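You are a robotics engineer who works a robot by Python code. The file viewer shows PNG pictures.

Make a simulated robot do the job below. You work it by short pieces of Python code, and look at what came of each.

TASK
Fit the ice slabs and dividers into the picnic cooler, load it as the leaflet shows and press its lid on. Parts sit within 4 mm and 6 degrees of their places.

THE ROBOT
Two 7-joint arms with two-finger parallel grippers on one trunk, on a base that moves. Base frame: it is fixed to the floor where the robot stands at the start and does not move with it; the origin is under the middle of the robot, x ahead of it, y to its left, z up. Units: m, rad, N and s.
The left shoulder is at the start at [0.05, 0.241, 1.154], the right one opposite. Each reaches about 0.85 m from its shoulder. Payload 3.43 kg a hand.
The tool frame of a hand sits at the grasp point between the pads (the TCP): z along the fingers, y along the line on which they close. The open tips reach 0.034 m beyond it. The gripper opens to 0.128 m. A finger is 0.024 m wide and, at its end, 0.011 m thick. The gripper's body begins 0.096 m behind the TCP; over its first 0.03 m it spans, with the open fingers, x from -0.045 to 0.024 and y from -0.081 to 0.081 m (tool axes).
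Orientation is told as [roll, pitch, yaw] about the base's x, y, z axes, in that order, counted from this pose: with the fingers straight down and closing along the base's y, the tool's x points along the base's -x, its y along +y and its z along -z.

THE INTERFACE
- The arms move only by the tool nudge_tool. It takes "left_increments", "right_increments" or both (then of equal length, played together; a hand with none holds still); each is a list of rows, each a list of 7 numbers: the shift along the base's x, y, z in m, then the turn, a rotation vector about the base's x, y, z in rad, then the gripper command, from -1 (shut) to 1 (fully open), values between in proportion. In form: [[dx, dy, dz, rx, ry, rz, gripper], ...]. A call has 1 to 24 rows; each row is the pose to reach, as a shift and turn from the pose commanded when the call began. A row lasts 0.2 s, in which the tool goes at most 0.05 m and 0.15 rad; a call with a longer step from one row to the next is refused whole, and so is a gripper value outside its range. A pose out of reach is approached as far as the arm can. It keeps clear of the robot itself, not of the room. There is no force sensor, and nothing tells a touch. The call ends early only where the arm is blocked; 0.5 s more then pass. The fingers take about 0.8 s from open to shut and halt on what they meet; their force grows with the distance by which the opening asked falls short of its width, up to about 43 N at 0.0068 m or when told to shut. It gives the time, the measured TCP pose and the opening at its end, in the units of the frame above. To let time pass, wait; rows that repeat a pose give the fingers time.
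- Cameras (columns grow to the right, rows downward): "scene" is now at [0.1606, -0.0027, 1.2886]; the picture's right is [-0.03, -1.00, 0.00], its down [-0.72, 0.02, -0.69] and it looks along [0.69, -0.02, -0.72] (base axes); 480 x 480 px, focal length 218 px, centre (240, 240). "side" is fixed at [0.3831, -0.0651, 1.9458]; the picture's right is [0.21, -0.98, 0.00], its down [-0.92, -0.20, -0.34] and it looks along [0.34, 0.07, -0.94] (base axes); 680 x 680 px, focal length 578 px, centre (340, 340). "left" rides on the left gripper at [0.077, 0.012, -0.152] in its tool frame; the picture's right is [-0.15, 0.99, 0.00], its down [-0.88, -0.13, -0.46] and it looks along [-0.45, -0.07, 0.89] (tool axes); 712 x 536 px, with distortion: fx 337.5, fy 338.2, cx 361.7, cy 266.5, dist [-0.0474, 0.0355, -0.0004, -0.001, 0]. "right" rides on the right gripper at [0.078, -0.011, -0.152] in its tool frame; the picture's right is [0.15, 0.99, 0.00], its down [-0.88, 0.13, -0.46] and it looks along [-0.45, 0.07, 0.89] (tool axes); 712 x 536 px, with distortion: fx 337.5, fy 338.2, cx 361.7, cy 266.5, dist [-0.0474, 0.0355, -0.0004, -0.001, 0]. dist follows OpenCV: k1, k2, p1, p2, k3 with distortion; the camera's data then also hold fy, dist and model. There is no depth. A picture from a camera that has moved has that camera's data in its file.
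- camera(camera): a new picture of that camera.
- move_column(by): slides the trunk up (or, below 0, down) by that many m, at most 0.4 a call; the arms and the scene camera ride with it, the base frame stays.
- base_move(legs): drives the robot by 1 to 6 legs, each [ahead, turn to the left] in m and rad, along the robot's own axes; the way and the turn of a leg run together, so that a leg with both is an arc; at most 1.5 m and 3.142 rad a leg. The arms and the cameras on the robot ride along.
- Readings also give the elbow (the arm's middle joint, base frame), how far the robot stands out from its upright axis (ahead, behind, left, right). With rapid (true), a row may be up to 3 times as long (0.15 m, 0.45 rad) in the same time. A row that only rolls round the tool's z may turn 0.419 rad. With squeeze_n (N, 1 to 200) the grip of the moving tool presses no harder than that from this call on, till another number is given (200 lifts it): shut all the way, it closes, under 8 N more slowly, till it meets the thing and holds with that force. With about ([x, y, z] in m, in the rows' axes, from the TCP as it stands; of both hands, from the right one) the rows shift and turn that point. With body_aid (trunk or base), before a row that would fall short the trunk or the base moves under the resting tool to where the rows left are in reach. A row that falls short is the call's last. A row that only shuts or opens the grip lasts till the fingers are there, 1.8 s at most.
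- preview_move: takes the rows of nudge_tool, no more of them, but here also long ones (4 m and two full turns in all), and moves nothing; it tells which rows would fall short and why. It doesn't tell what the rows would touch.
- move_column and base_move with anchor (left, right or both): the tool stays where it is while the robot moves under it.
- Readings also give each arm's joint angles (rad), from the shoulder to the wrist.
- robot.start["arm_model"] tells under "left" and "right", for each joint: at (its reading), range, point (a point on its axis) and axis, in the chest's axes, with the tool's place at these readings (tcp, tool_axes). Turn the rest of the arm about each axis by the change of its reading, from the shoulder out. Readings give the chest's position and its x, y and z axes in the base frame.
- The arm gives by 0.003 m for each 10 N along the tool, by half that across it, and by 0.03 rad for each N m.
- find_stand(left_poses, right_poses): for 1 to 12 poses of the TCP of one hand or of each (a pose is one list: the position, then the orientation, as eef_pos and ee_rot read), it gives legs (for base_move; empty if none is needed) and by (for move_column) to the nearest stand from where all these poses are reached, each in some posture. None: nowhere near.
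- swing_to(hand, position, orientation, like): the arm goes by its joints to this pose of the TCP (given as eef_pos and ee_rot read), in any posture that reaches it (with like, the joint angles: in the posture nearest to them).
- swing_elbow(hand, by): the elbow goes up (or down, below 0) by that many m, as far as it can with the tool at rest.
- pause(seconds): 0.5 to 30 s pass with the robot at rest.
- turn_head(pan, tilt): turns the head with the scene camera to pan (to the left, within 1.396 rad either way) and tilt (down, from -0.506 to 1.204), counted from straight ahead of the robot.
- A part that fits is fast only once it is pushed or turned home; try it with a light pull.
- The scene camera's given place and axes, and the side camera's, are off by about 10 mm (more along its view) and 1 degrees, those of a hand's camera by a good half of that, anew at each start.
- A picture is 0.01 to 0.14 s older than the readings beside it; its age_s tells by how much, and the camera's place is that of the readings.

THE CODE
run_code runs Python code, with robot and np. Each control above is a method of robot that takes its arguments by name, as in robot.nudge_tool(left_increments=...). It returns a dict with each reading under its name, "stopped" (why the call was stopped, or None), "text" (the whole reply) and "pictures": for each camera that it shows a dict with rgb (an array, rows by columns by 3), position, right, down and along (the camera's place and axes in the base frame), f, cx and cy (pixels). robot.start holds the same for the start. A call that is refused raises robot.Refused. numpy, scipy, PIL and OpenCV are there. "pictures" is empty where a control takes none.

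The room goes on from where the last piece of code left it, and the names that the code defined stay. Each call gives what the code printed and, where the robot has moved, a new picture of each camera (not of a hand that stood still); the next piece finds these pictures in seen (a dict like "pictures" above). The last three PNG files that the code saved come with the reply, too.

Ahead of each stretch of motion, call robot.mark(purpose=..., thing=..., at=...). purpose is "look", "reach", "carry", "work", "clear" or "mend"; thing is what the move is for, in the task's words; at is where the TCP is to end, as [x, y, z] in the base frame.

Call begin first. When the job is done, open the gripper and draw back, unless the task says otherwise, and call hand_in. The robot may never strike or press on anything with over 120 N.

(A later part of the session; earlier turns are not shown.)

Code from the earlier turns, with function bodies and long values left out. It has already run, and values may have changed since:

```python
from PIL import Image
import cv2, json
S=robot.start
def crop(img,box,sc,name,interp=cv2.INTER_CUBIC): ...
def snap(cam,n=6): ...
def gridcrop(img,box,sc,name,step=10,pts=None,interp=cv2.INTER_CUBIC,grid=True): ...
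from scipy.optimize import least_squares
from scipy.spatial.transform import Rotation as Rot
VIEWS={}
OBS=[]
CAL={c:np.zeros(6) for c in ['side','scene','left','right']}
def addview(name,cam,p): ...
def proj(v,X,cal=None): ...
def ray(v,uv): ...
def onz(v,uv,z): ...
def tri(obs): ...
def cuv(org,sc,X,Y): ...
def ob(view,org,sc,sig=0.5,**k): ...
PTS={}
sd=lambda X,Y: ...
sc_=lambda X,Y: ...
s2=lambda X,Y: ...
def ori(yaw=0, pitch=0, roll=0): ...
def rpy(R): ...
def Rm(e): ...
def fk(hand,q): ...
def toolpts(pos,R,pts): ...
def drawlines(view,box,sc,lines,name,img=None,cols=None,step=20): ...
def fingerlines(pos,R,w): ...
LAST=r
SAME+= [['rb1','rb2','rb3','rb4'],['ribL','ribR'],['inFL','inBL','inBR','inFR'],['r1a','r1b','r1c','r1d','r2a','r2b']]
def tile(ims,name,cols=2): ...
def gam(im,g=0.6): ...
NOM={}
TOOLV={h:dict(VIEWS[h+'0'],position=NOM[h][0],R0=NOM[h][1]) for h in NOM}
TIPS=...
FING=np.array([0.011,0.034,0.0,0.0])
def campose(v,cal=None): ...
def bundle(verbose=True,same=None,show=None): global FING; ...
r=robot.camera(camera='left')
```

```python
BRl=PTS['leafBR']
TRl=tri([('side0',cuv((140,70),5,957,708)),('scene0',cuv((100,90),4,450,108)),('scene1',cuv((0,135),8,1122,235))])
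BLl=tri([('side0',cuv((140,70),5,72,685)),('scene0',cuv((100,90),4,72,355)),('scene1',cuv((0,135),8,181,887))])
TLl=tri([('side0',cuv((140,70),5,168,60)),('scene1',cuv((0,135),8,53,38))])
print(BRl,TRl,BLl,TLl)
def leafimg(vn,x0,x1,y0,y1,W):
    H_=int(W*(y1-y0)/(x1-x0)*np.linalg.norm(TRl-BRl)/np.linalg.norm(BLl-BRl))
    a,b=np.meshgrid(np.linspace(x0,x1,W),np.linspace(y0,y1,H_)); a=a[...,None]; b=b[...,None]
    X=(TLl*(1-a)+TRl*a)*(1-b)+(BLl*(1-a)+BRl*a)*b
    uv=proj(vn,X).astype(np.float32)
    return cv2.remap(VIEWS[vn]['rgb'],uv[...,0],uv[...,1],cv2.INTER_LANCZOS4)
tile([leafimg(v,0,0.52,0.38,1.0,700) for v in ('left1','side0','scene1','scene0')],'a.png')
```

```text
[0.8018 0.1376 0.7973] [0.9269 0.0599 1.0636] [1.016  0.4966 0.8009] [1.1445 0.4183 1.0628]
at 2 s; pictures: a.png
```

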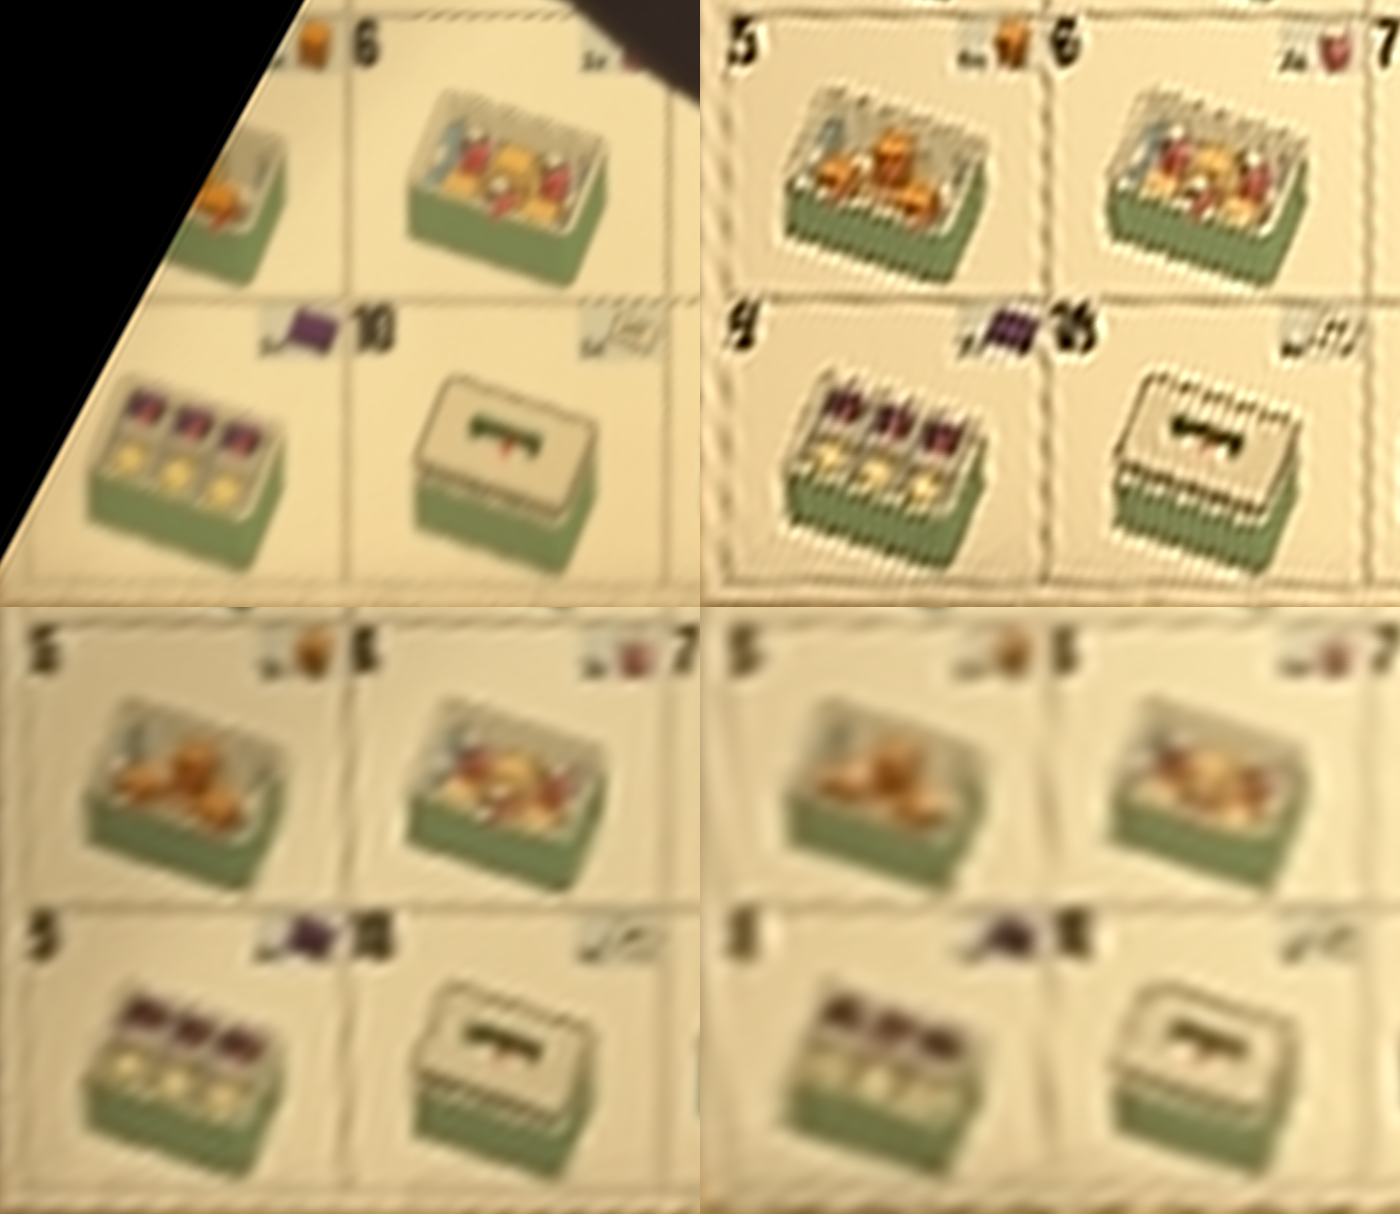

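```python
from scipy.spatial.transform import Slerp
def g_of(w): return float(np.clip(2*w/0.128-1,-1,1))
def est(rd,h):
    p,R,_,_=fk(h,rd[h+'_joint angles']); C=np.array(rd['chest axes']).T
    return np.array(rd[h+'_eef_pos']),Rm(rd[h+'_ee_rot']),C@p+rd['chest position'],C@R
CMD={}
for h in ('left','right'):
    p,R,p2,R2=est(LAST,h); CMD[h]=dict(p=(2*p+p2)/3,R=ori(-0.181),w=0.128)
def W(p,R=None,w=None,v=0.042,b=0.04,hold=0): return dict(p=None if p is None else np.array(p,float),R=R,w=w,v=v,b=b,hold=hold)
def plan(h,wps,start=None):
    s=start or CMD[h]; P=[s['p']];Rs=[s['R']];Ws=[s['w']]
    for k in wps:
        P.append(P[-1] if k['p'] is None else k['p']); Rs.append(Rs[-1] if k['R'] is None else k['R']); Ws.append(Ws[-1] if k['w'] is None else k['w'])
    P=np.array(P); n=len(wps); N=200
    t=np.linspace(0,n,n*N+1); seg=np.minimum(t.astype(int),n-1); f=t-seg
    X=P[seg]+(P[seg+1]-P[seg])*f[:,None]; L=np.linalg.norm(np.diff(P,axis=0),axis=1)
    for i in range(1,n):
        if min(L[i-1],L[i])<1e-6 or wps[i-1]['b']<=0: continue
        d0=min(wps[i-1]['b'],L[i-1]*0.5); d1=min(wps[i-1]['b'],L[i]*0.5)
        f0=d0/L[i-1]; f1=d1/L[i]; A=P[i]+(P[i-1]-P[i])*f0; B=P[i]+(P[i+1]-P[i])*f1
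        m=(t>=i-f0)&(t<=i+f1); u=np.where(t[m]<i,0.5*(t[m]-(i-f0))/f0,0.5+0.5*(t[m]-i)/f1)[:,None]
        X[m]=(1-u)**2*A+2*u*(1-u)*P[i]+u*u*B
    sl=Slerp(np.arange(n+1),Rot.from_matrix(np.array(Rs))); Q=sl(t)
    dp=np.linalg.norm(np.diff(X,axis=0),axis=1); da=(Q[1:]*Q[:-1].inv()).magnitude()
    c=np.maximum(dp/np.array([k['v'] for k in wps])[seg[:-1]],da/0.142)+1e-9
    C=np.concatenate([[0],np.cumsum(c)]); T=C[-1]
    m=int(np.ceil(T+1.0)); sp=np.ones(m)
    if m>2: sp[0]=0.55; sp[-1]=0.45
    ss=np.cumsum(sp)/sp.sum()*T; tt=np.clip(np.interp(ss,C,t),0,n); tt[-1]=n
    out=[dict(p=np.array([np.interp(x,t,X[:,j]) for j in range(3)]),R=sl([x]).as_matrix()[0],w=float(np.interp(x,np.arange(n+1),Ws))) for x in tt]
    return out+[out[-1]]*wps[-1]['hold']
def rows_of(h,poses,base=None):
    b=base or CMD[h]
    return [list(map(float,np.concatenate([q['p']-b['p'],Rot.from_matrix(q['R']@b['R'].T).as_rotvec(),[g_of(q['w'])]]))) for q in poses]
def show(r,hs):
    for h in hs:
        e=Rot.from_matrix(Rm(r[h+'_ee_rot'])@CMD[h]['R'].T).as_rotvec()
        print(h,'t',r['clock'],'pos',r[h+'_eef_pos'],'err mm',np.round((np.array(r[h+'_eef_pos'])-CMD[h]['p'])*1000,1),'rot err',np.round(e,3),'w',r[h+'_width'],'q',r[h+'_joint angles'],'elbow',r[h+'_elbow'],'chest z',r['chest position'][2])
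def run(left=None,right=None,**kw):
    global LAST
    pl={h:x for h,x in (('left',left),('right',right)) if x}
    n=max(len(x) for x in pl.values())
    for h in pl: pl[h]=pl[h]+[pl[h][-1]]*(n-len(pl[h]))
    nc=int(np.ceil(n/24)); cut=[min(24*i,n) for i in range(nc+1)]
    for a,b in zip(cut[:-1],cut[1:]):
        r=robot.nudge_tool(**{h+'_increments':rows_of(h,pl[h][a:b]) for h in pl},**kw); LAST=r
        for h in pl: CMD[h]=dict(pl[h][b-1])
        if r['stopped']:
            print('STOPPED',r['stopped'],r['text']); show(r,pl); raise RuntimeError('stopped')
    extra=[l for l in r['text'].split('\n') if not any(l.startswith(k) for k in ('clock','left_','right_','trunk tr','robot x','stands out','chest','head pan'))]
    if extra: print(extra)
    show(r,pl); return r
def prev(h,poses,step=1):
    ps=poses[::-1][::step][::-1]
    while len(ps)>24: ps=ps[::-1][::2][::-1]
    print(len(poses),'rows:',robot.preview_move(**{h+'_increments':rows_of(h,ps)})['text'])
def look(name,cam,n=4):
    v=addview(name,cam,snap(cam,n))
    if cam in CMD: v['tcp']=np.array(LAST[cam+'_eef_pos']); v['Rt']=Rm(LAST[cam+'_ee_rot']); v['cmd']=dict(CMD[cam]); v['w']=LAST[cam+'_width']
    return v
YR=-0.190
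pl=plan('left',[W([0.675,0.13,1.07],ori(YR+1.05),0.07),W([0.659,0.167,0.985],ori(YR+np.pi/2),0.056)])
prev('left',pl)
pl2=plan('left',[W([0.659,0.167,0.93]),W([0.659,0.167,1.10]),W([0.795,0.003,1.10]),W([0.795,0.003,0.93]),W([0.795,0.003,1.10]),W([0.757,-0.19,1.10]),W([0.757,-0.19,0.93])],start=pl[-1])
prev('left',pl+pl2)
```

```text
12 rows: every row is in reach
38 rows: every row is in reach
at 2 s; pictures: scene, side
```

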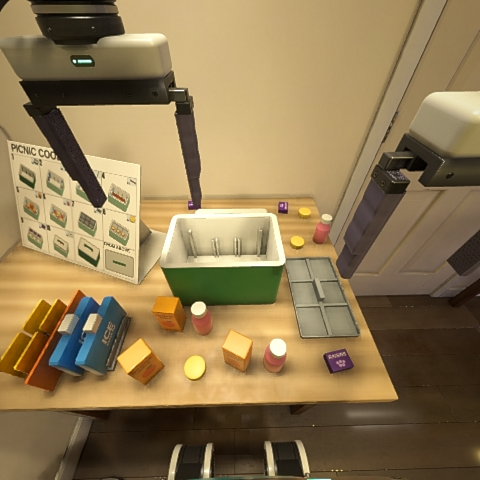

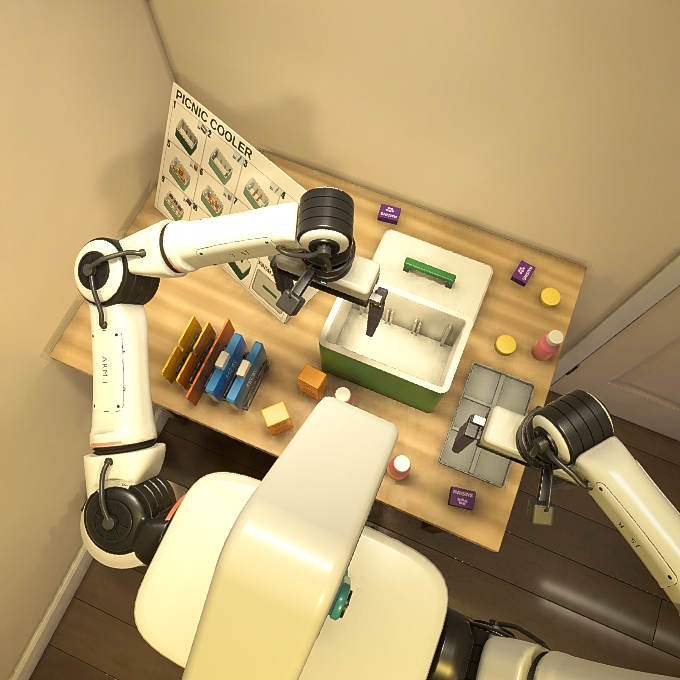

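```python
robot.mark(purpose="reach",thing="first ice slab",at=[0.659,0.167,0.985])
run(left=pl)
look('left2','left'); look('scene2','scene'); look('side2','side')
gridcrop(VIEWS['left2']['rgb'],(180,60,540,400),4,'a.png')
```

```text
["left joints allow a turn about the tool's z of: [2.443, -3.491]"]
left t 5.5 pos [0.6598, 0.1687, 0.9845] err mm [ 0.8  1.7 -0.5] rot err [-0.002 -0.002  0.004] w 0.0611 q [1.967, 1.159, -1.761, 2.272, -1.34, 1.599, -0.475] elbow [0.5553, 0.4495, 1.2066] chest z 1.1546
at 6 s; pictures: scene, left, side, a.png
```

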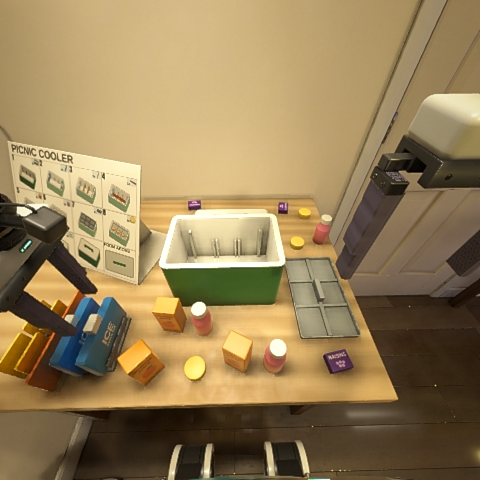

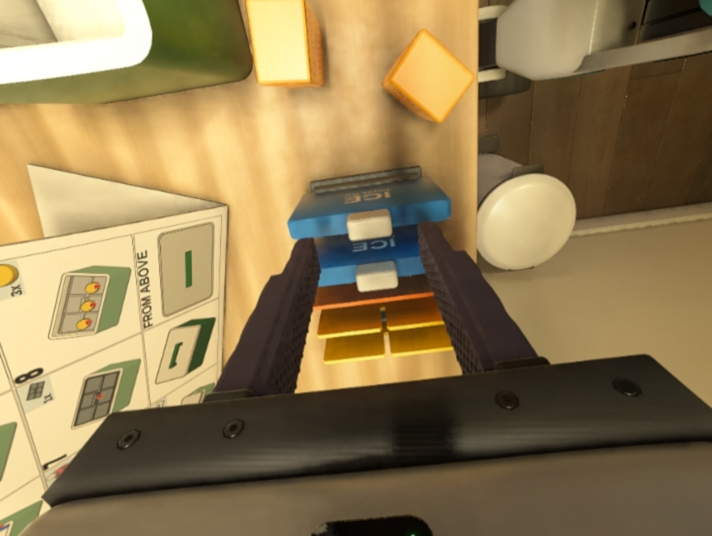

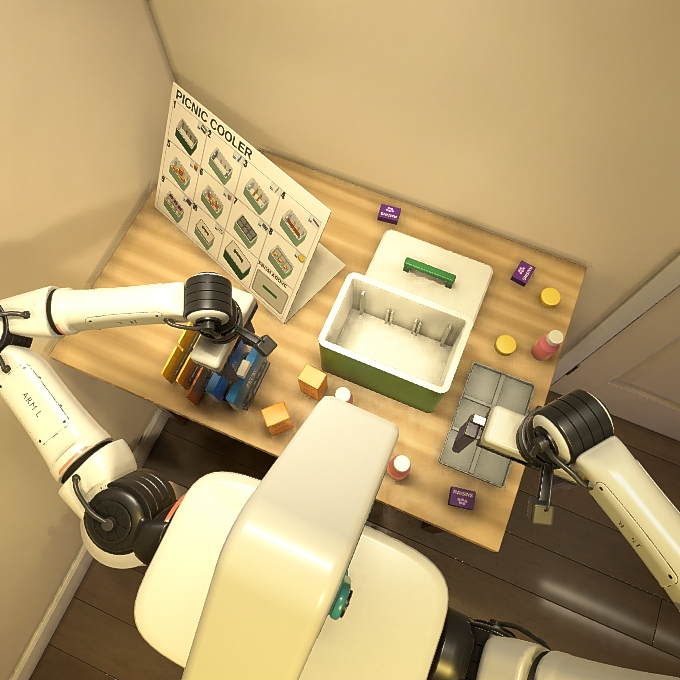

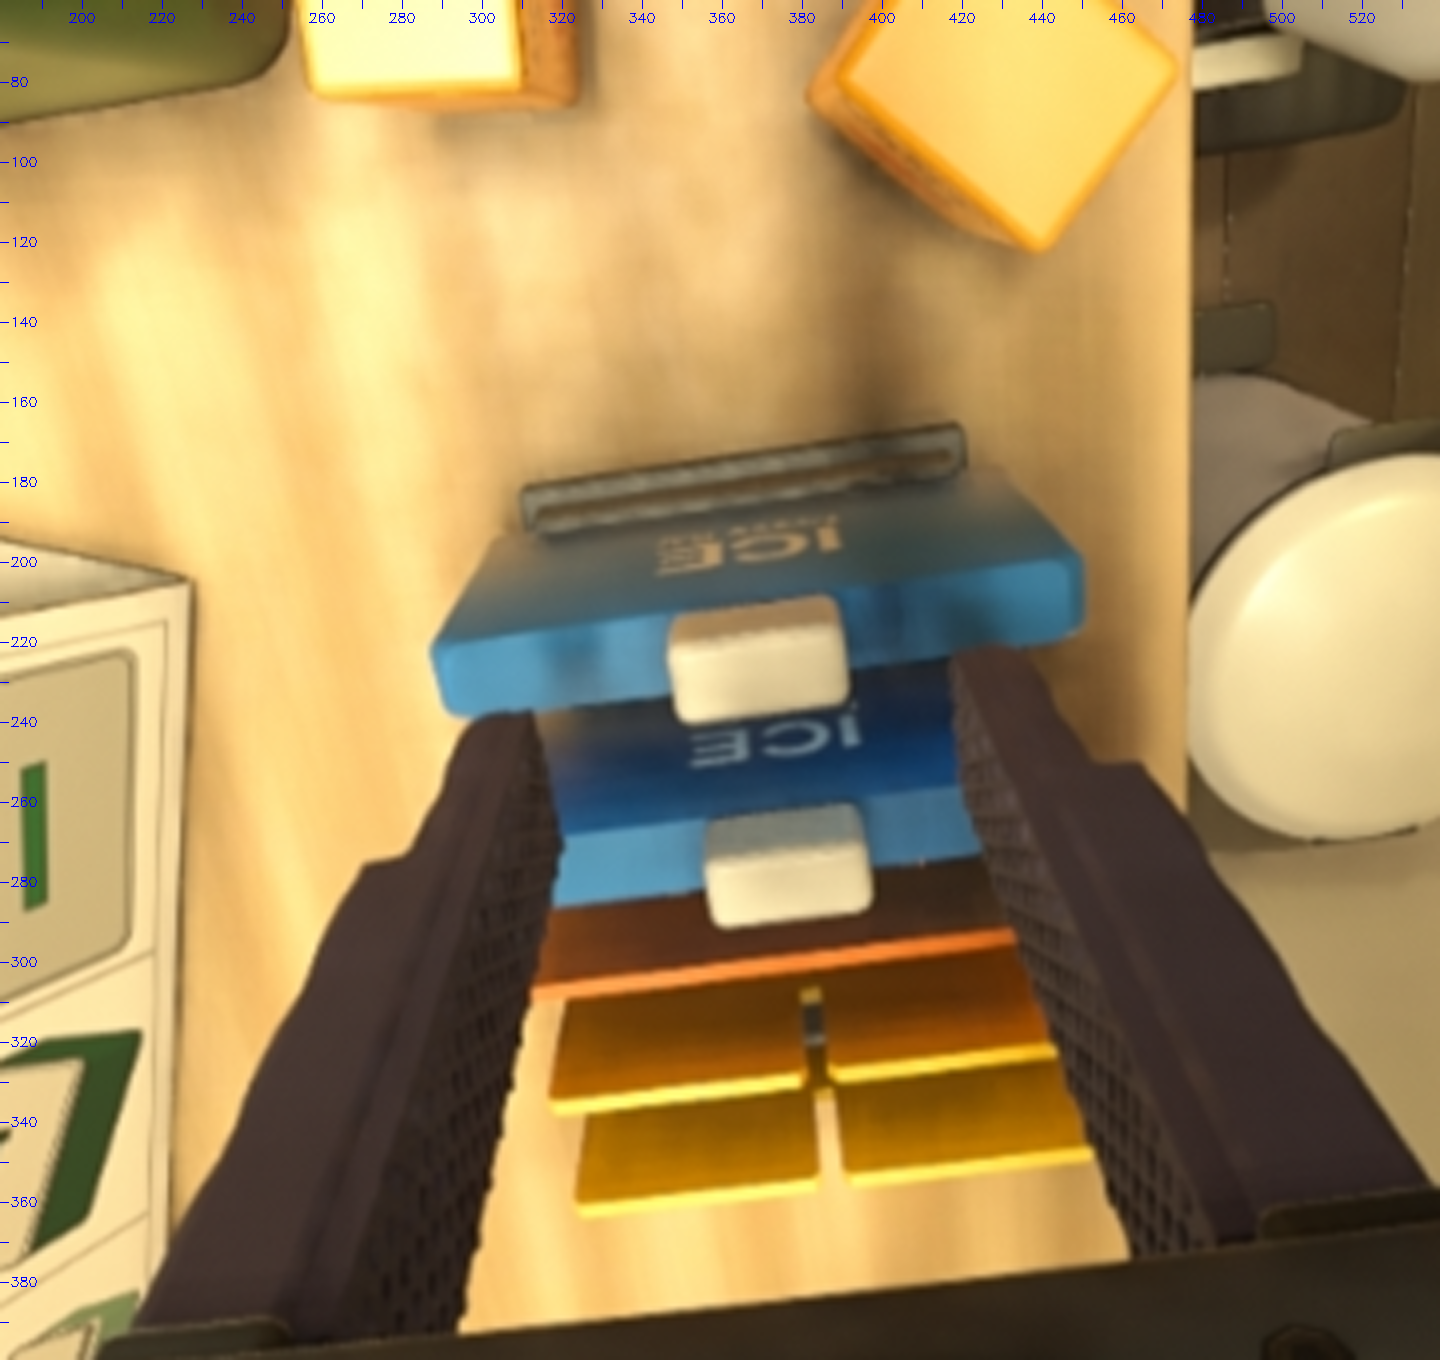

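```python
ob('left2',(180,60),4,capA=(762,678),capB=(790,880),leafBR=(193,580),c1c=(837,76),c1d=(1043,256),c1a=(1181,68),c2d=(310,99),c2a=(524,91),s1far=(550,1107),s2far=(576,1212))
ob('left2',(0,0),1,sig=0.7,c1b=(424,28))
ob('left2',(180,60),4,s1slot=(816,1078),s2slot=(832,1183))
ob('left1',(430,0),6,s1slot=(973,317),s2slot=(1172,283))
ob('left0',(390,240),8,s1slot=(826,682))
ob('side0',(150,300),8,s1slot=(343,403),s2slot=(222,356))
bundle(show=['cap','s1','s2','L','c1a','c1d','rb','rib','in','tab'])
gridcrop(VIEWS['left2']['rgb'],(270,150,470,370),6,'a.png')
```

```text
cost 271.76314702422604 420 fing [11.5717 33.8567  0.3994  0.1588]
side [ 7.9 -1.   7.2 -6.9 -0.1 -0.2] +- [2.7 3.  1.6 2.8 2.4 1.3]
scene [ 3.4 -6.  -4.5 -0.4 -3.2  1. ] +- [1.  1.4 1.1 2.2 1.8 1.5]
left [-4.1 -3.  -2.8  4.6  5.1 -3.2] +- [0.4 0.5 1.1 1.6 1.5 1.1]
right [-1.  -5.7  5.6 -0.5  2.8 10.6] +- [0.4 0.6 1.1 1.9 1.6 1.1]
scene0 [ 0.   0.   0.2  0.1 -0.4  0.1]
left0 [-0.1 -0.2  0.7 -0.9  0.2 -0.7]
right0 [-0.1  0.2 -0.1  0.3  0.1  0.2]
left1 [-0.8  0.1 -0.1  1.  -0.2  0.8]
scene1 [-0.  -0.  -0.2 -0.   0.5 -0.1]
right1 [ 0.4 -0.1 -0.1 -0.1 -0.2 -0.4]
left2 [ 0.6 -0.1 -0.5 -0.1 -0.3  0. ]
[[0.2, 0.2], [0.3, -0.2], [-0.1, -0.3], [-0.0, 0.5], [-0.0, 0.3], [-0.2, -0.4], [0.3, -0.1], [-0.1, -0.0]]
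Lfar [0.7592 0.2343 0.8755] [0.9 0.9 1.9] []
Lnear [0.5867 0.2672 0.8767] [1.  1.1 2.1] []
Lnearb [0.5867 0.2665 0.8105] [1.  1.1 2.4] []
c1a [0.5626 0.1006 0.8921] [0.5 0.4 1.3] []
c1ab [0.5627 0.1011 0.8009] [0.7 0.7 1.6] []
c1b [0.5882 0.0648 0.8922] [0.5 0.4 1.3] [('left2', [-1.1, 0.7])]
c1d [0.5901 0.1206 0.8919] [0.5 0.5 1.3] []
c2b [0.6504 0.0268 0.892 ] [0.6 0.5 1.3] [('right1', [1.1, 0.4])]
c2c [0.6829 0.0169 0.8924] [0.6 0.5 1.3] [('right1', [-0.3, 1.0])]
capA [0.6575 0.1713 0.908 ] [0.6 0.6 1.6] []
capB [0.6654 0.2137 0.9081] [0.6 0.7 1.5] []
inBL [0.8612 0.0044 0.9528] [1.2 0.6 1.7] []
inBR [ 0.8204 -0.2155  0.9527] [1.3 1.  1.7] []
inFL [0.7297 0.0292 0.9528] [1.2 0.8 1.8] []
inFR [ 0.6867 -0.1918  0.9527] [0.7 0.9 1.7] []
leafBR [0.7989 0.1377 0.7995] [1.3 0.7 2.4] [('left1', [-1.5, -0.0])]
r1a [ 0.5061 -0.2565  0.8171] [0.7 0.6 1.5] [('side0', [-0.2, -1.1]), ('left0', [-1.1, 0.1]), ('left1', [1.2, -0.9])]
r1d [ 0.5399 -0.2566  0.8171] [0.7 0.6 1.5] [('side0', [-0.3, -1.0])]
rb1 [ 0.8416 -0.0728  0.88  ] [0.9 0.7 1.5] []
rb2 [ 0.841  -0.0812  0.88  ] [0.9 0.6 1.5] []
rb3 [ 0.8315 -0.1309  0.8802] [1.  0.7 1.5] [('left1', [0.5, 1.0])]
rb4 [ 0.8298 -0.1393  0.8801] [1.  0.7 1.5] [('left1', [0.1, 1.0])]
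ribL [ 0.8517 -0.0178  0.915 ] [1.3 0.7 1.9] []
ribR [ 0.8184 -0.1941  0.915 ] [1.6 0.7 1.9] [('side0', [0.5, -1.2])]
s1far [0.7434 0.2711 0.8763] [0.8 0.9 1.8] []
s1near [0.6142 0.2931 0.8801] [1.  1.1 2.1] []
s1slot [0.6795 0.2832 0.877 ] [0.6 1.  1.7] []
s2far [0.7499 0.3041 0.8761] [0.8 1.  1.7] []
s2near [0.6208 0.3269 0.8769] [1.4 1.6 3. ] []
s2slot [0.6856 0.3159 0.8765] [0.7 1.8 2.6] []
tabFL [0.6218 0.5929 0.8007] [1.5 1.9 1.6] [('side0', [0.0, 1.2])]
tabFR [ 0.4437 -0.3602  0.8006] [0.8 0.9 1.6] [('side0', [-1.0, 1.4])]
at 6 s; pictures: a.png
```

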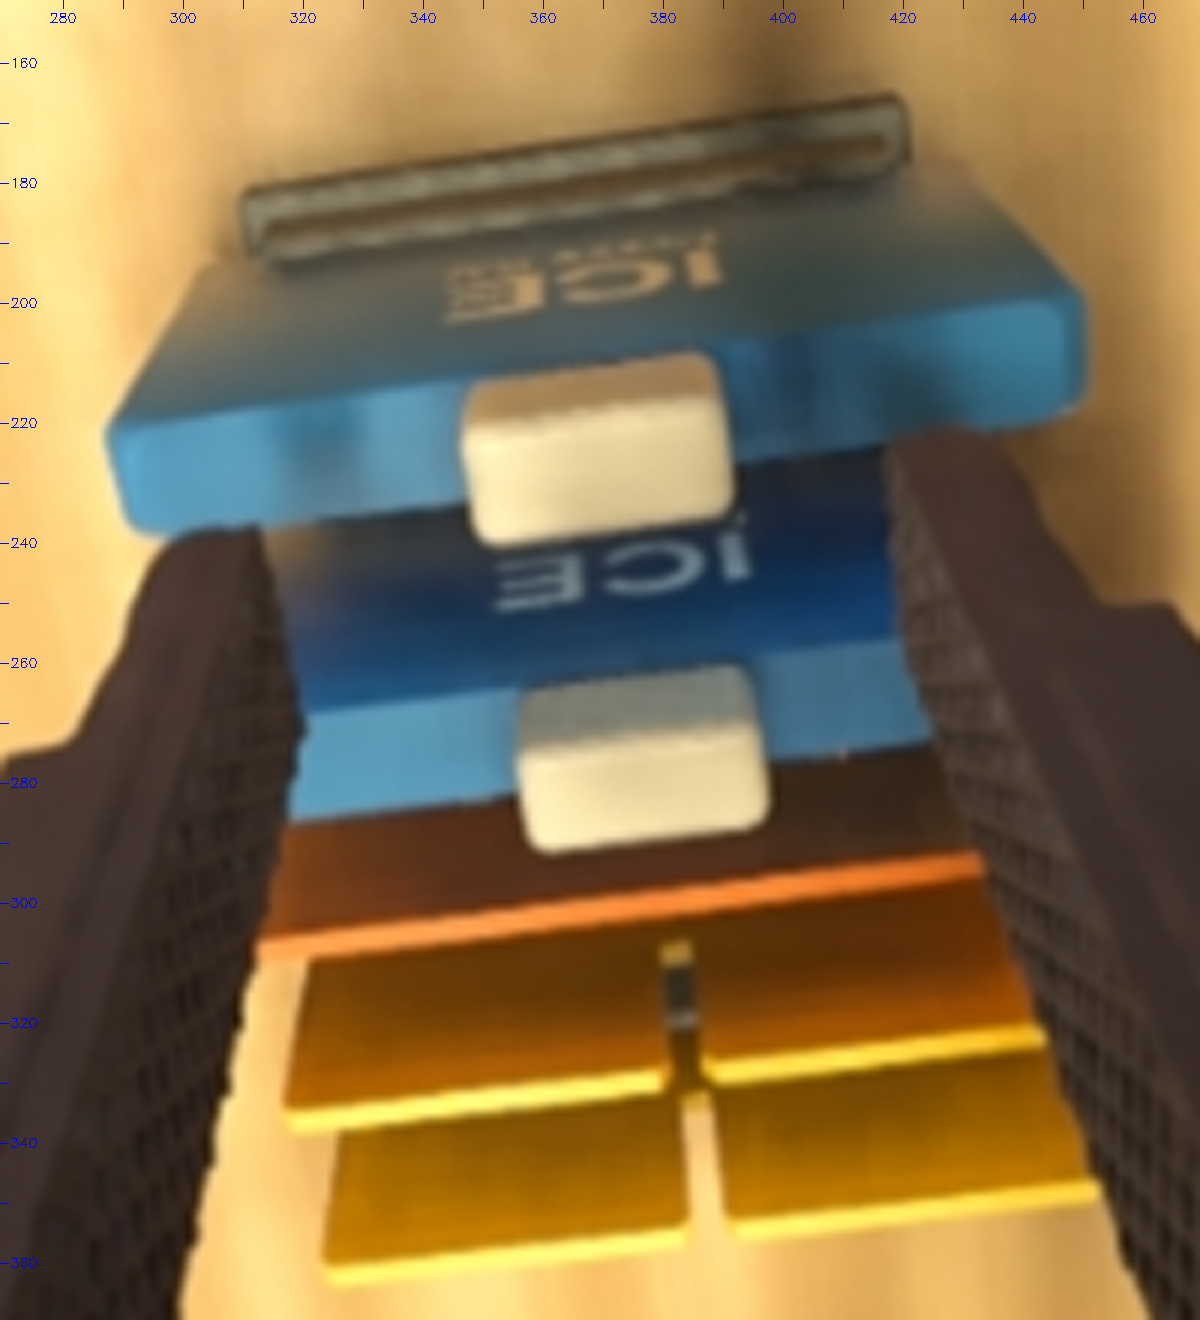

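```python
from scipy.ndimage import map_coordinates, gaussian_filter1d
def Rz(a): return Rot.from_rotvec([0,0,a]).as_matrix()
def boxlines(c,R,lo,hi):
    (x0,y0,z0),(x1,y1,z1)=lo,hi
    L=[[[x0,y0,z],[x1,y0,z],[x1,y1,z],[x0,y1,z],[x0,y0,z]] for z in (z0,z1)]+[[[x,y,z0],[x,y,z1]] for x in (x0,x1) for y in (y0,y1)]
    return [toolpts(c,R,l) for l in L]
def edgepts(v,A,B,n=14,rng=3.0,minc=6,closed=None):
    v=VIEWS[v] if isinstance(v,str) else v
    img=v['f32']; t=np.linspace(0,1,n)[:,None]; X=A+(B-A)*t
    uv=proj(v,X); tg=proj(v,X+(B-A)*1e-3)-uv; tg/=np.linalg.norm(tg,axis=1,keepdims=True); nr=np.stack([-tg[:,1],tg[:,0]],1)
    s=np.arange(-rng-1,rng+1.01,0.25); out=[]
    for i in range(n):
        if not(3<uv[i,0]<img.shape[1]-4 and 3<uv[i,1]<img.shape[0]-4): continue
        pr=0
        for a in (-1,0,1):
            q=uv[i]+a*tg[i]+s[:,None]*nr[i]
            pr=pr+np.stack([map_coordinates(img[...,c],[q[:,1],q[:,0]],order=1,mode='nearest') for c in range(3)],1)/3
        g=np.linalg.norm(gaussian_filter1d(pr,2.0,axis=0,order=1),axis=1)*4
        k=4+np.argmax(g[4:-4])
        if g[k]<minc or k in (4,len(s)-5): continue
        d=(g[k-1]-g[k+1])/(2*(g[k-1]-2*g[k]+g[k+1])+1e-12)
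        out.append((t[i,0],uv[i]+(s[k]+0.25*d)*nr[i],nr[i]))
    return out
def edgefit(model,x0,sig0,rngs=(3.5,2,1.5),verbose=True,minc=6):
    # model(x)-> list of (view,A,B[,weight])
    x=np.array(x0,float); x0=x.copy(); sig0=np.array(sig0,float)
    for rng in rngs:
        E=model(x); M=[edgepts(e[0],e[1],e[2],rng=rng,minc=minc) for e in E]
        M=[(np.array([m[0] for m in ms])[:,None],np.array([m[1] for m in ms]),np.array([m[2] for m in ms])) if len(ms)>2 else None for ms in M]
        def parts(x): return [np.zeros(0) if m is None else ((proj(e[0],e[1]+(e[2]-e[1])*m[0])-m[1])*m[2]).sum(1) for e,m in zip(model(x),M)]
        wt=[e[3] if len(e)>3 else 1 for e in E]
        def res(x):
            e=np.concatenate(parts(x))/0.5; ww=np.concatenate([np.full(0 if m is None else len(m[0]),w) for w,m in zip(wt,M)])
            return np.concatenate([0.4*ww*np.sign(e)*np.sqrt(np.log1p(e*e)),(x-x0)/sig0])
        s=least_squares(res,x,x_scale=sig0); x=s.x
    sdv=np.sqrt(np.diag(np.linalg.inv(s.jac.T@s.jac)))
    if verbose: print('x',np.round(x,4),'\nsd',np.round(sdv*1000,1),'\nres',[(e[0] if isinstance(e[0],str) else '',len(p),round(float(np.median(p)),1) if len(p) else None) for e,p in zip(E,parts(x))])
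    return x
def seg(c,R,a,b): return tuple(toolpts(c,R,[a,b]))
def slabmodel(x,near=True):
    c=np.array([x[0],x[1],x[2]]); R=Rz(x[3])@Rot.from_rotvec([x[4],0,0]).as_matrix(); hw,ht,Hh=x[5],x[6],x[7]
    E=[]
    def e(v,a,b,w=1): E.append((v,)+seg(c,R,a,b)+(w,))
    for v in ('left0','left1','left2','scene1','side0'):
        for s in (-1,1):
            for u0,u1 in ((-0.055,-0.025),(0.025,0.055)):
                if v=='left2' and s==1: u0,u1=(-0.033,-0.02) if u0<0 else (0.02,0.04)
                e(v,[u0,s*ht,0],[u1,s*ht,0],0.5 if v in('scene1','side0') else 1)
    for s in (-1,1): e('left2',[s*hw,-ht,-0.012],[s*hw,-ht,-0.06])
    e('left1',[hw,-ht,-0.012],[hw,-ht,-0.06]); e('scene1',[hw,-ht,-0.012],[hw,-ht,-0.06],.5); e('right1',[hw,-ht,-0.012],[hw,-ht,-0.07])
    return E
xa=edgefit(slabmodel,[0.6575,0.1713,0.892,YR,0,0.066,0.008,0.087],[.003,.003,.004,.02,.02,.003,.002,.003])
def slablines(x):
    c=x[:3]; R=Rz(x[3])@Rot.from_rotvec([x[4],0,0]).as_matrix()
    return boxlines(c,R,[-x[5],-x[6],-x[7]],[x[5],x[6],0])+boxlines(c,R,[-.0165,-x[6],0],[.0165,x[6],0.016])
tile([drawlines('left2',(270,150,470,300),4,slablines(xa),None),drawlines('left1',(430,0,630,150),4,slablines(xa),None),drawlines('scene1',(30,280,150,380),6,slablines(xa),None),drawlines('left0',(380,250,500,370),5,slablines(xa),None)],'a.png')
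```

```text
x [ 0.6556  0.171   0.8914 -0.1865  0.0014  0.0642  0.0081  0.087 ] 
sd [ 2.1  0.6  1.5  2.7 14.1  2.1  0.1  3. ] 
res [('left0', 14, 0.0), ('left0', 11, -0.2), ('left0', 14, 0.2), ('left0', 11, -0.3), ('left1', 13, 0.1), ('left1', 14, 0.2), ('left1', 9, 0.3), ('left1', 14, 0.1), ('left2', 14, -0.2), ('left2', 14, 0.0), ('left2', 14, -0.2), ('left2', 14, -0.0), ('scene1', 14, 0.0), ('scene1', 14, -0.1), ('scene1', 14, 0.2), ('scene1', 13, -0.1), ('side0', 14, 0.2), ('side0', 14, 0.2), ('side0', 14, 0.4), ('side0', 14, 0.2), ('left2', 0, None), ('left2', 14, 0.0), ('left1', 14, 0.1), ('scene1', 14, -0.4), ('right1', 14, -0.3)]
at 6 s; pictures: a.png
```

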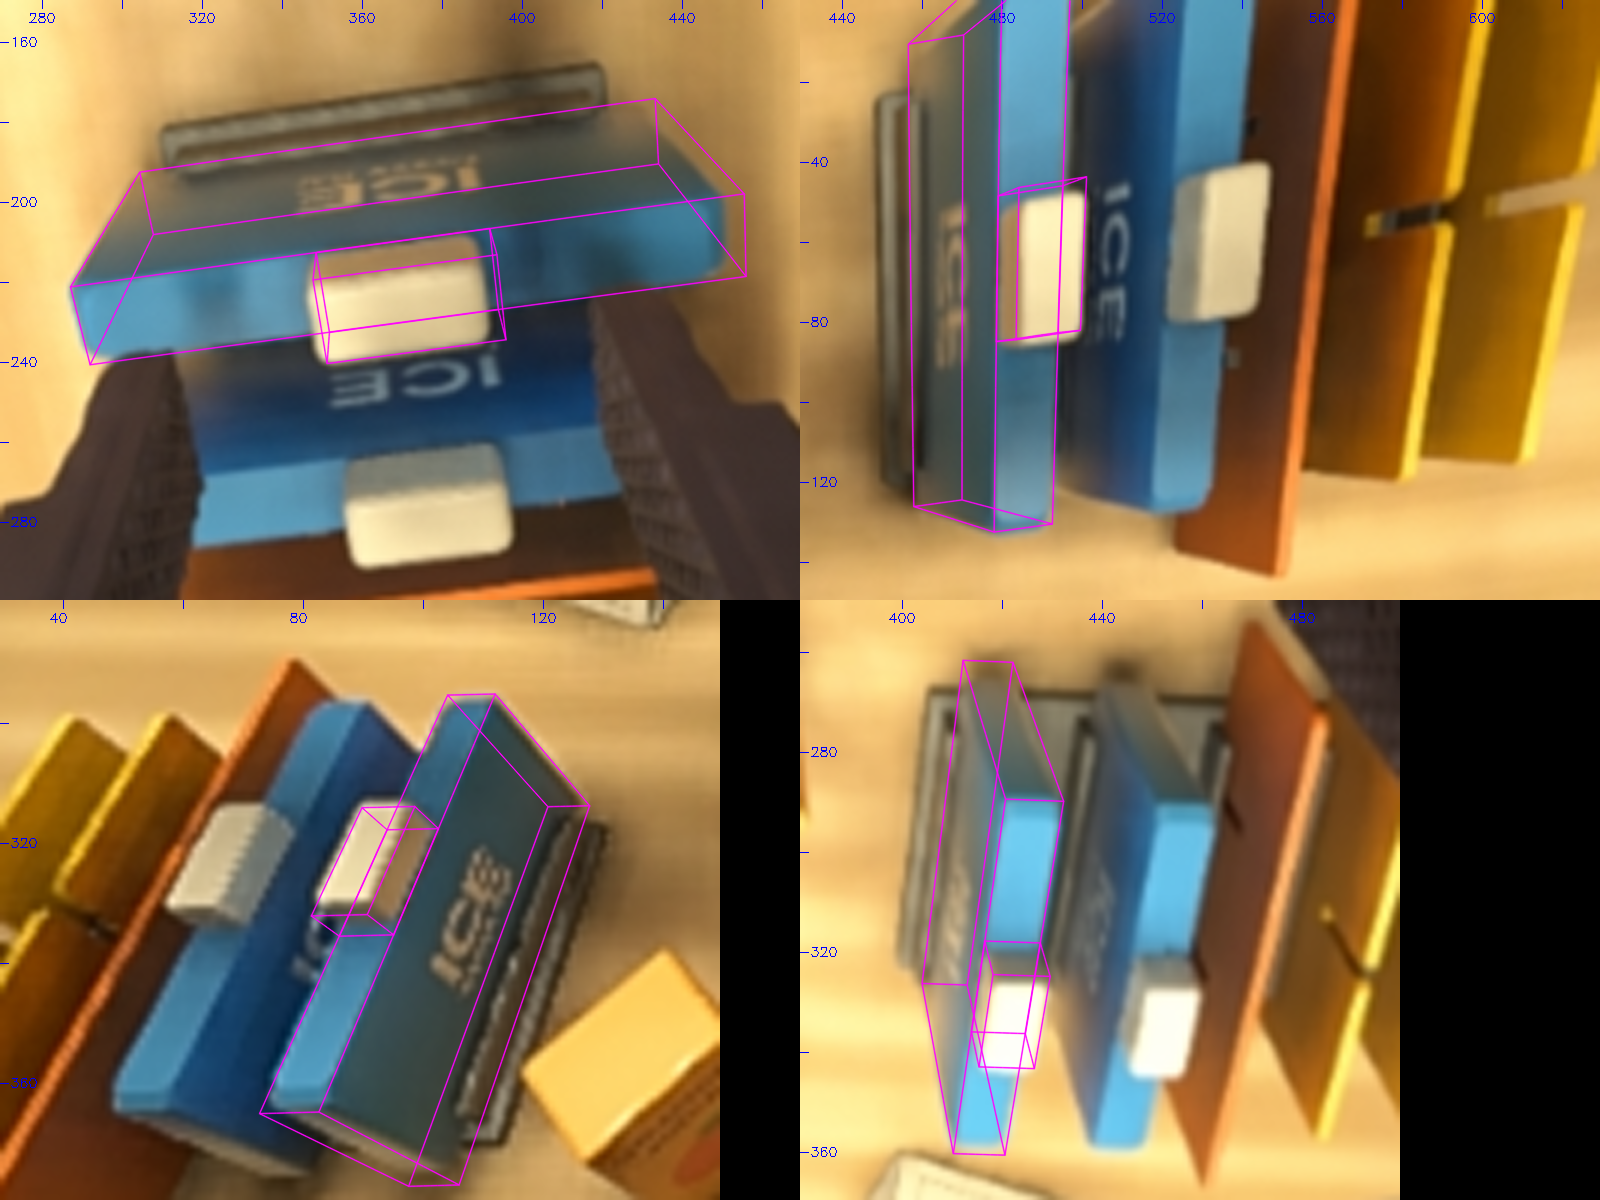

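```python
xa=edgefit(slabmodel,[0.6575,0.1707,0.8914,-0.1865,0,0.0622,0.008,0.085],[.003,.003,.004,.02,.02,.003,.002,.003])
# cooler: x,y,zrim,yaw, inner hu,hv, outer hu,hv
def coolmodel(x):
    c=x[:3]; R=Rz(x[3]); iu,iv,ou,ov=x[4:8]; E=[]
    def e(v,a,b,w=1): E.append((v,)+seg(c,R,a,b)+(w,))
    for v in ('side0','scene2'):
        w=0.7
        e(v,[-ou,-.1,-.004],[-ou,.1,-.004],w)
        e(v,[-.06,ov,0],[.06,ov,0],w); e(v,[-.06,-ov,0],[.03,-ov,0],w)
        e(v,[iu,-.1,0],[iu,.1,0],w); e(v,[-.06,iv,0],[.06,iv,0],w); e(v,[-.06,-iv,0],[.06,-iv,0],w)
    v='left1'
    e(v,[-ou,-.1,-.004],[-ou,.1,-.004]); e(v,[-.06,ov,0],[.06,ov,0]); e(v,[-.06,-ov,0],[.03,-ov,0]); e(v,[-.06,-iv,0],[.03,-iv,0]); e(v,[-iu,-.105,0],[-iu,-.06,0]); e(v,[iu,-.01,0],[iu,.1,0]); e(v,[0,iv,0],[.06,iv,0]);e(v,[-iu,0,0],[-iu,.1,0])
    v='right1'
    e(v,[-ou,-.105,-.004],[-ou,-.08,-.004]); e(v,[-ou,.02,-.004],[-ou,.1,-.004]); e(v,[-.06,-ov,-.004],[.06,-ov,-.004]); e(v,[-.04,-iv,0],[.04,-iv,0]); e(v,[-iu,.03,0],[-iu,.1,0]); e(v,[-.06,iv,0],[.03,iv,0])
    v='left2'
    e(v,[-.06,ov,0],[-.01,ov,0]); e(v,[-.06,iv,0],[-.01,iv,0]); e(v,[-ou,.095,-.004],[-ou,.11,-.004])
    return E
xc=edgefit(coolmodel,[0.7745,-0.0935,0.9527,-0.187,0.0675,0.1125,0.079,0.124],[.003,.003,.003,.02,.003,.003,.003,.003],minc=3)
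def coollines(x):
    c=x[:3]; R=Rz(x[3]); iu,iv,ou,ov=x[4:8]
    L=boxlines(c,R,[-iu,-iv,-0.145],[iu,iv,0])+boxlines(c,R,[-ou,-ov,0],[ou,ov,0])[:1]
    for vv,zz in ((.0898,.915),(-.0898,.915),(.034,.88),(.0255,.88),(-.034,.88),(-.0255,.88)):
        L.append(toolpts(c,R,[[iu-.004,vv,zz-c[2]]]))
    return L
drawlines('left1',(140,140,420,340),5,coollines(xc),'a.png')
tile([drawlines('left2',(0,0,200,120),4,coollines(xc),None),drawlines('right1',(400,280,660,420),3,coollines(xc),None),drawlines('scene2',(150,200,295,310),5,coollines(xc),None),drawlines('side0',(310,265,480,400),4,coollines(xc),None)],'b.png')
```

```text
x [ 0.6578  0.1705  0.8915 -0.1866  0.0043  0.062   0.0081  0.085 ] 
sd [ 0.3  0.5  1.5  2.7 13.4  0.5  0.1  3. ] 
res [('left0', 14, 0.0), ('left0', 13, -0.2), ('left0', 14, 0.2), ('left0', 12, -0.3), ('left1', 14, 0.1), ('left1', 14, 0.2), ('left1', 10, 0.4), ('left1', 14, 0.1), ('left2', 14, -0.2), ('left2', 14, 0.0), ('left2', 14, -0.2), ('left2', 14, -0.0), ('scene1', 14, -0.0), ('scene1', 14, -0.1), ('scene1', 14, 0.2), ('scene1', 13, -0.4), ('side0', 14, 0.2), ('side0', 14, 0.2), ('side0', 14, 0.4), ('side0', 14, 0.2), ('left2', 14, -0.0), ('left2', 14, 0.1), ('left1', 14, 0.1), ('scene1', 14, -0.4), ('right1', 14, -0.3)]
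x [ 0.7726 -0.0934  0.956  -0.1865  0.0674  0.1123  0.0776  0.125 ] 
sd [0.3 0.2 0.4 1.8 0.3 0.2 0.3 0.2] 
res [('side0', 14, 0.6), ('side0', 14, 0.1), ('side0', 14, -0.0), ('side0', 14, -0.1), ('side0', 14, 0.2), ('side0', 13, -0.3), ('scene2', 14, -0.0), ('scene2', 14, 0.1), ('scene2', 14, -0.1), ('scene2', 14, 0.2), ('scene2', 14, -0.1), ('scene2', 13, -0.1), ('left1', 14, 1.1), ('left1', 14, -0.0), ('left1', 14, -0.2), ('left1', 13, 0.1), ('left1', 14, -0.2), ('left1', 14, 0.0), ('left1', 8, -0.8), ('left1', 12, -0.0), ('right1', 14, -0.1), ('right1', 14, -0.1), ('right1', 14, 1.3), ('right1', 14, 0.1), ('right1', 14, 0.6), ('right1', 9, -0.9), ('left2', 14, -0.0), ('left2', 10, 0.1), ('left2', 7, -0.1)]
at 6 s; pictures: a.png, b.png
```

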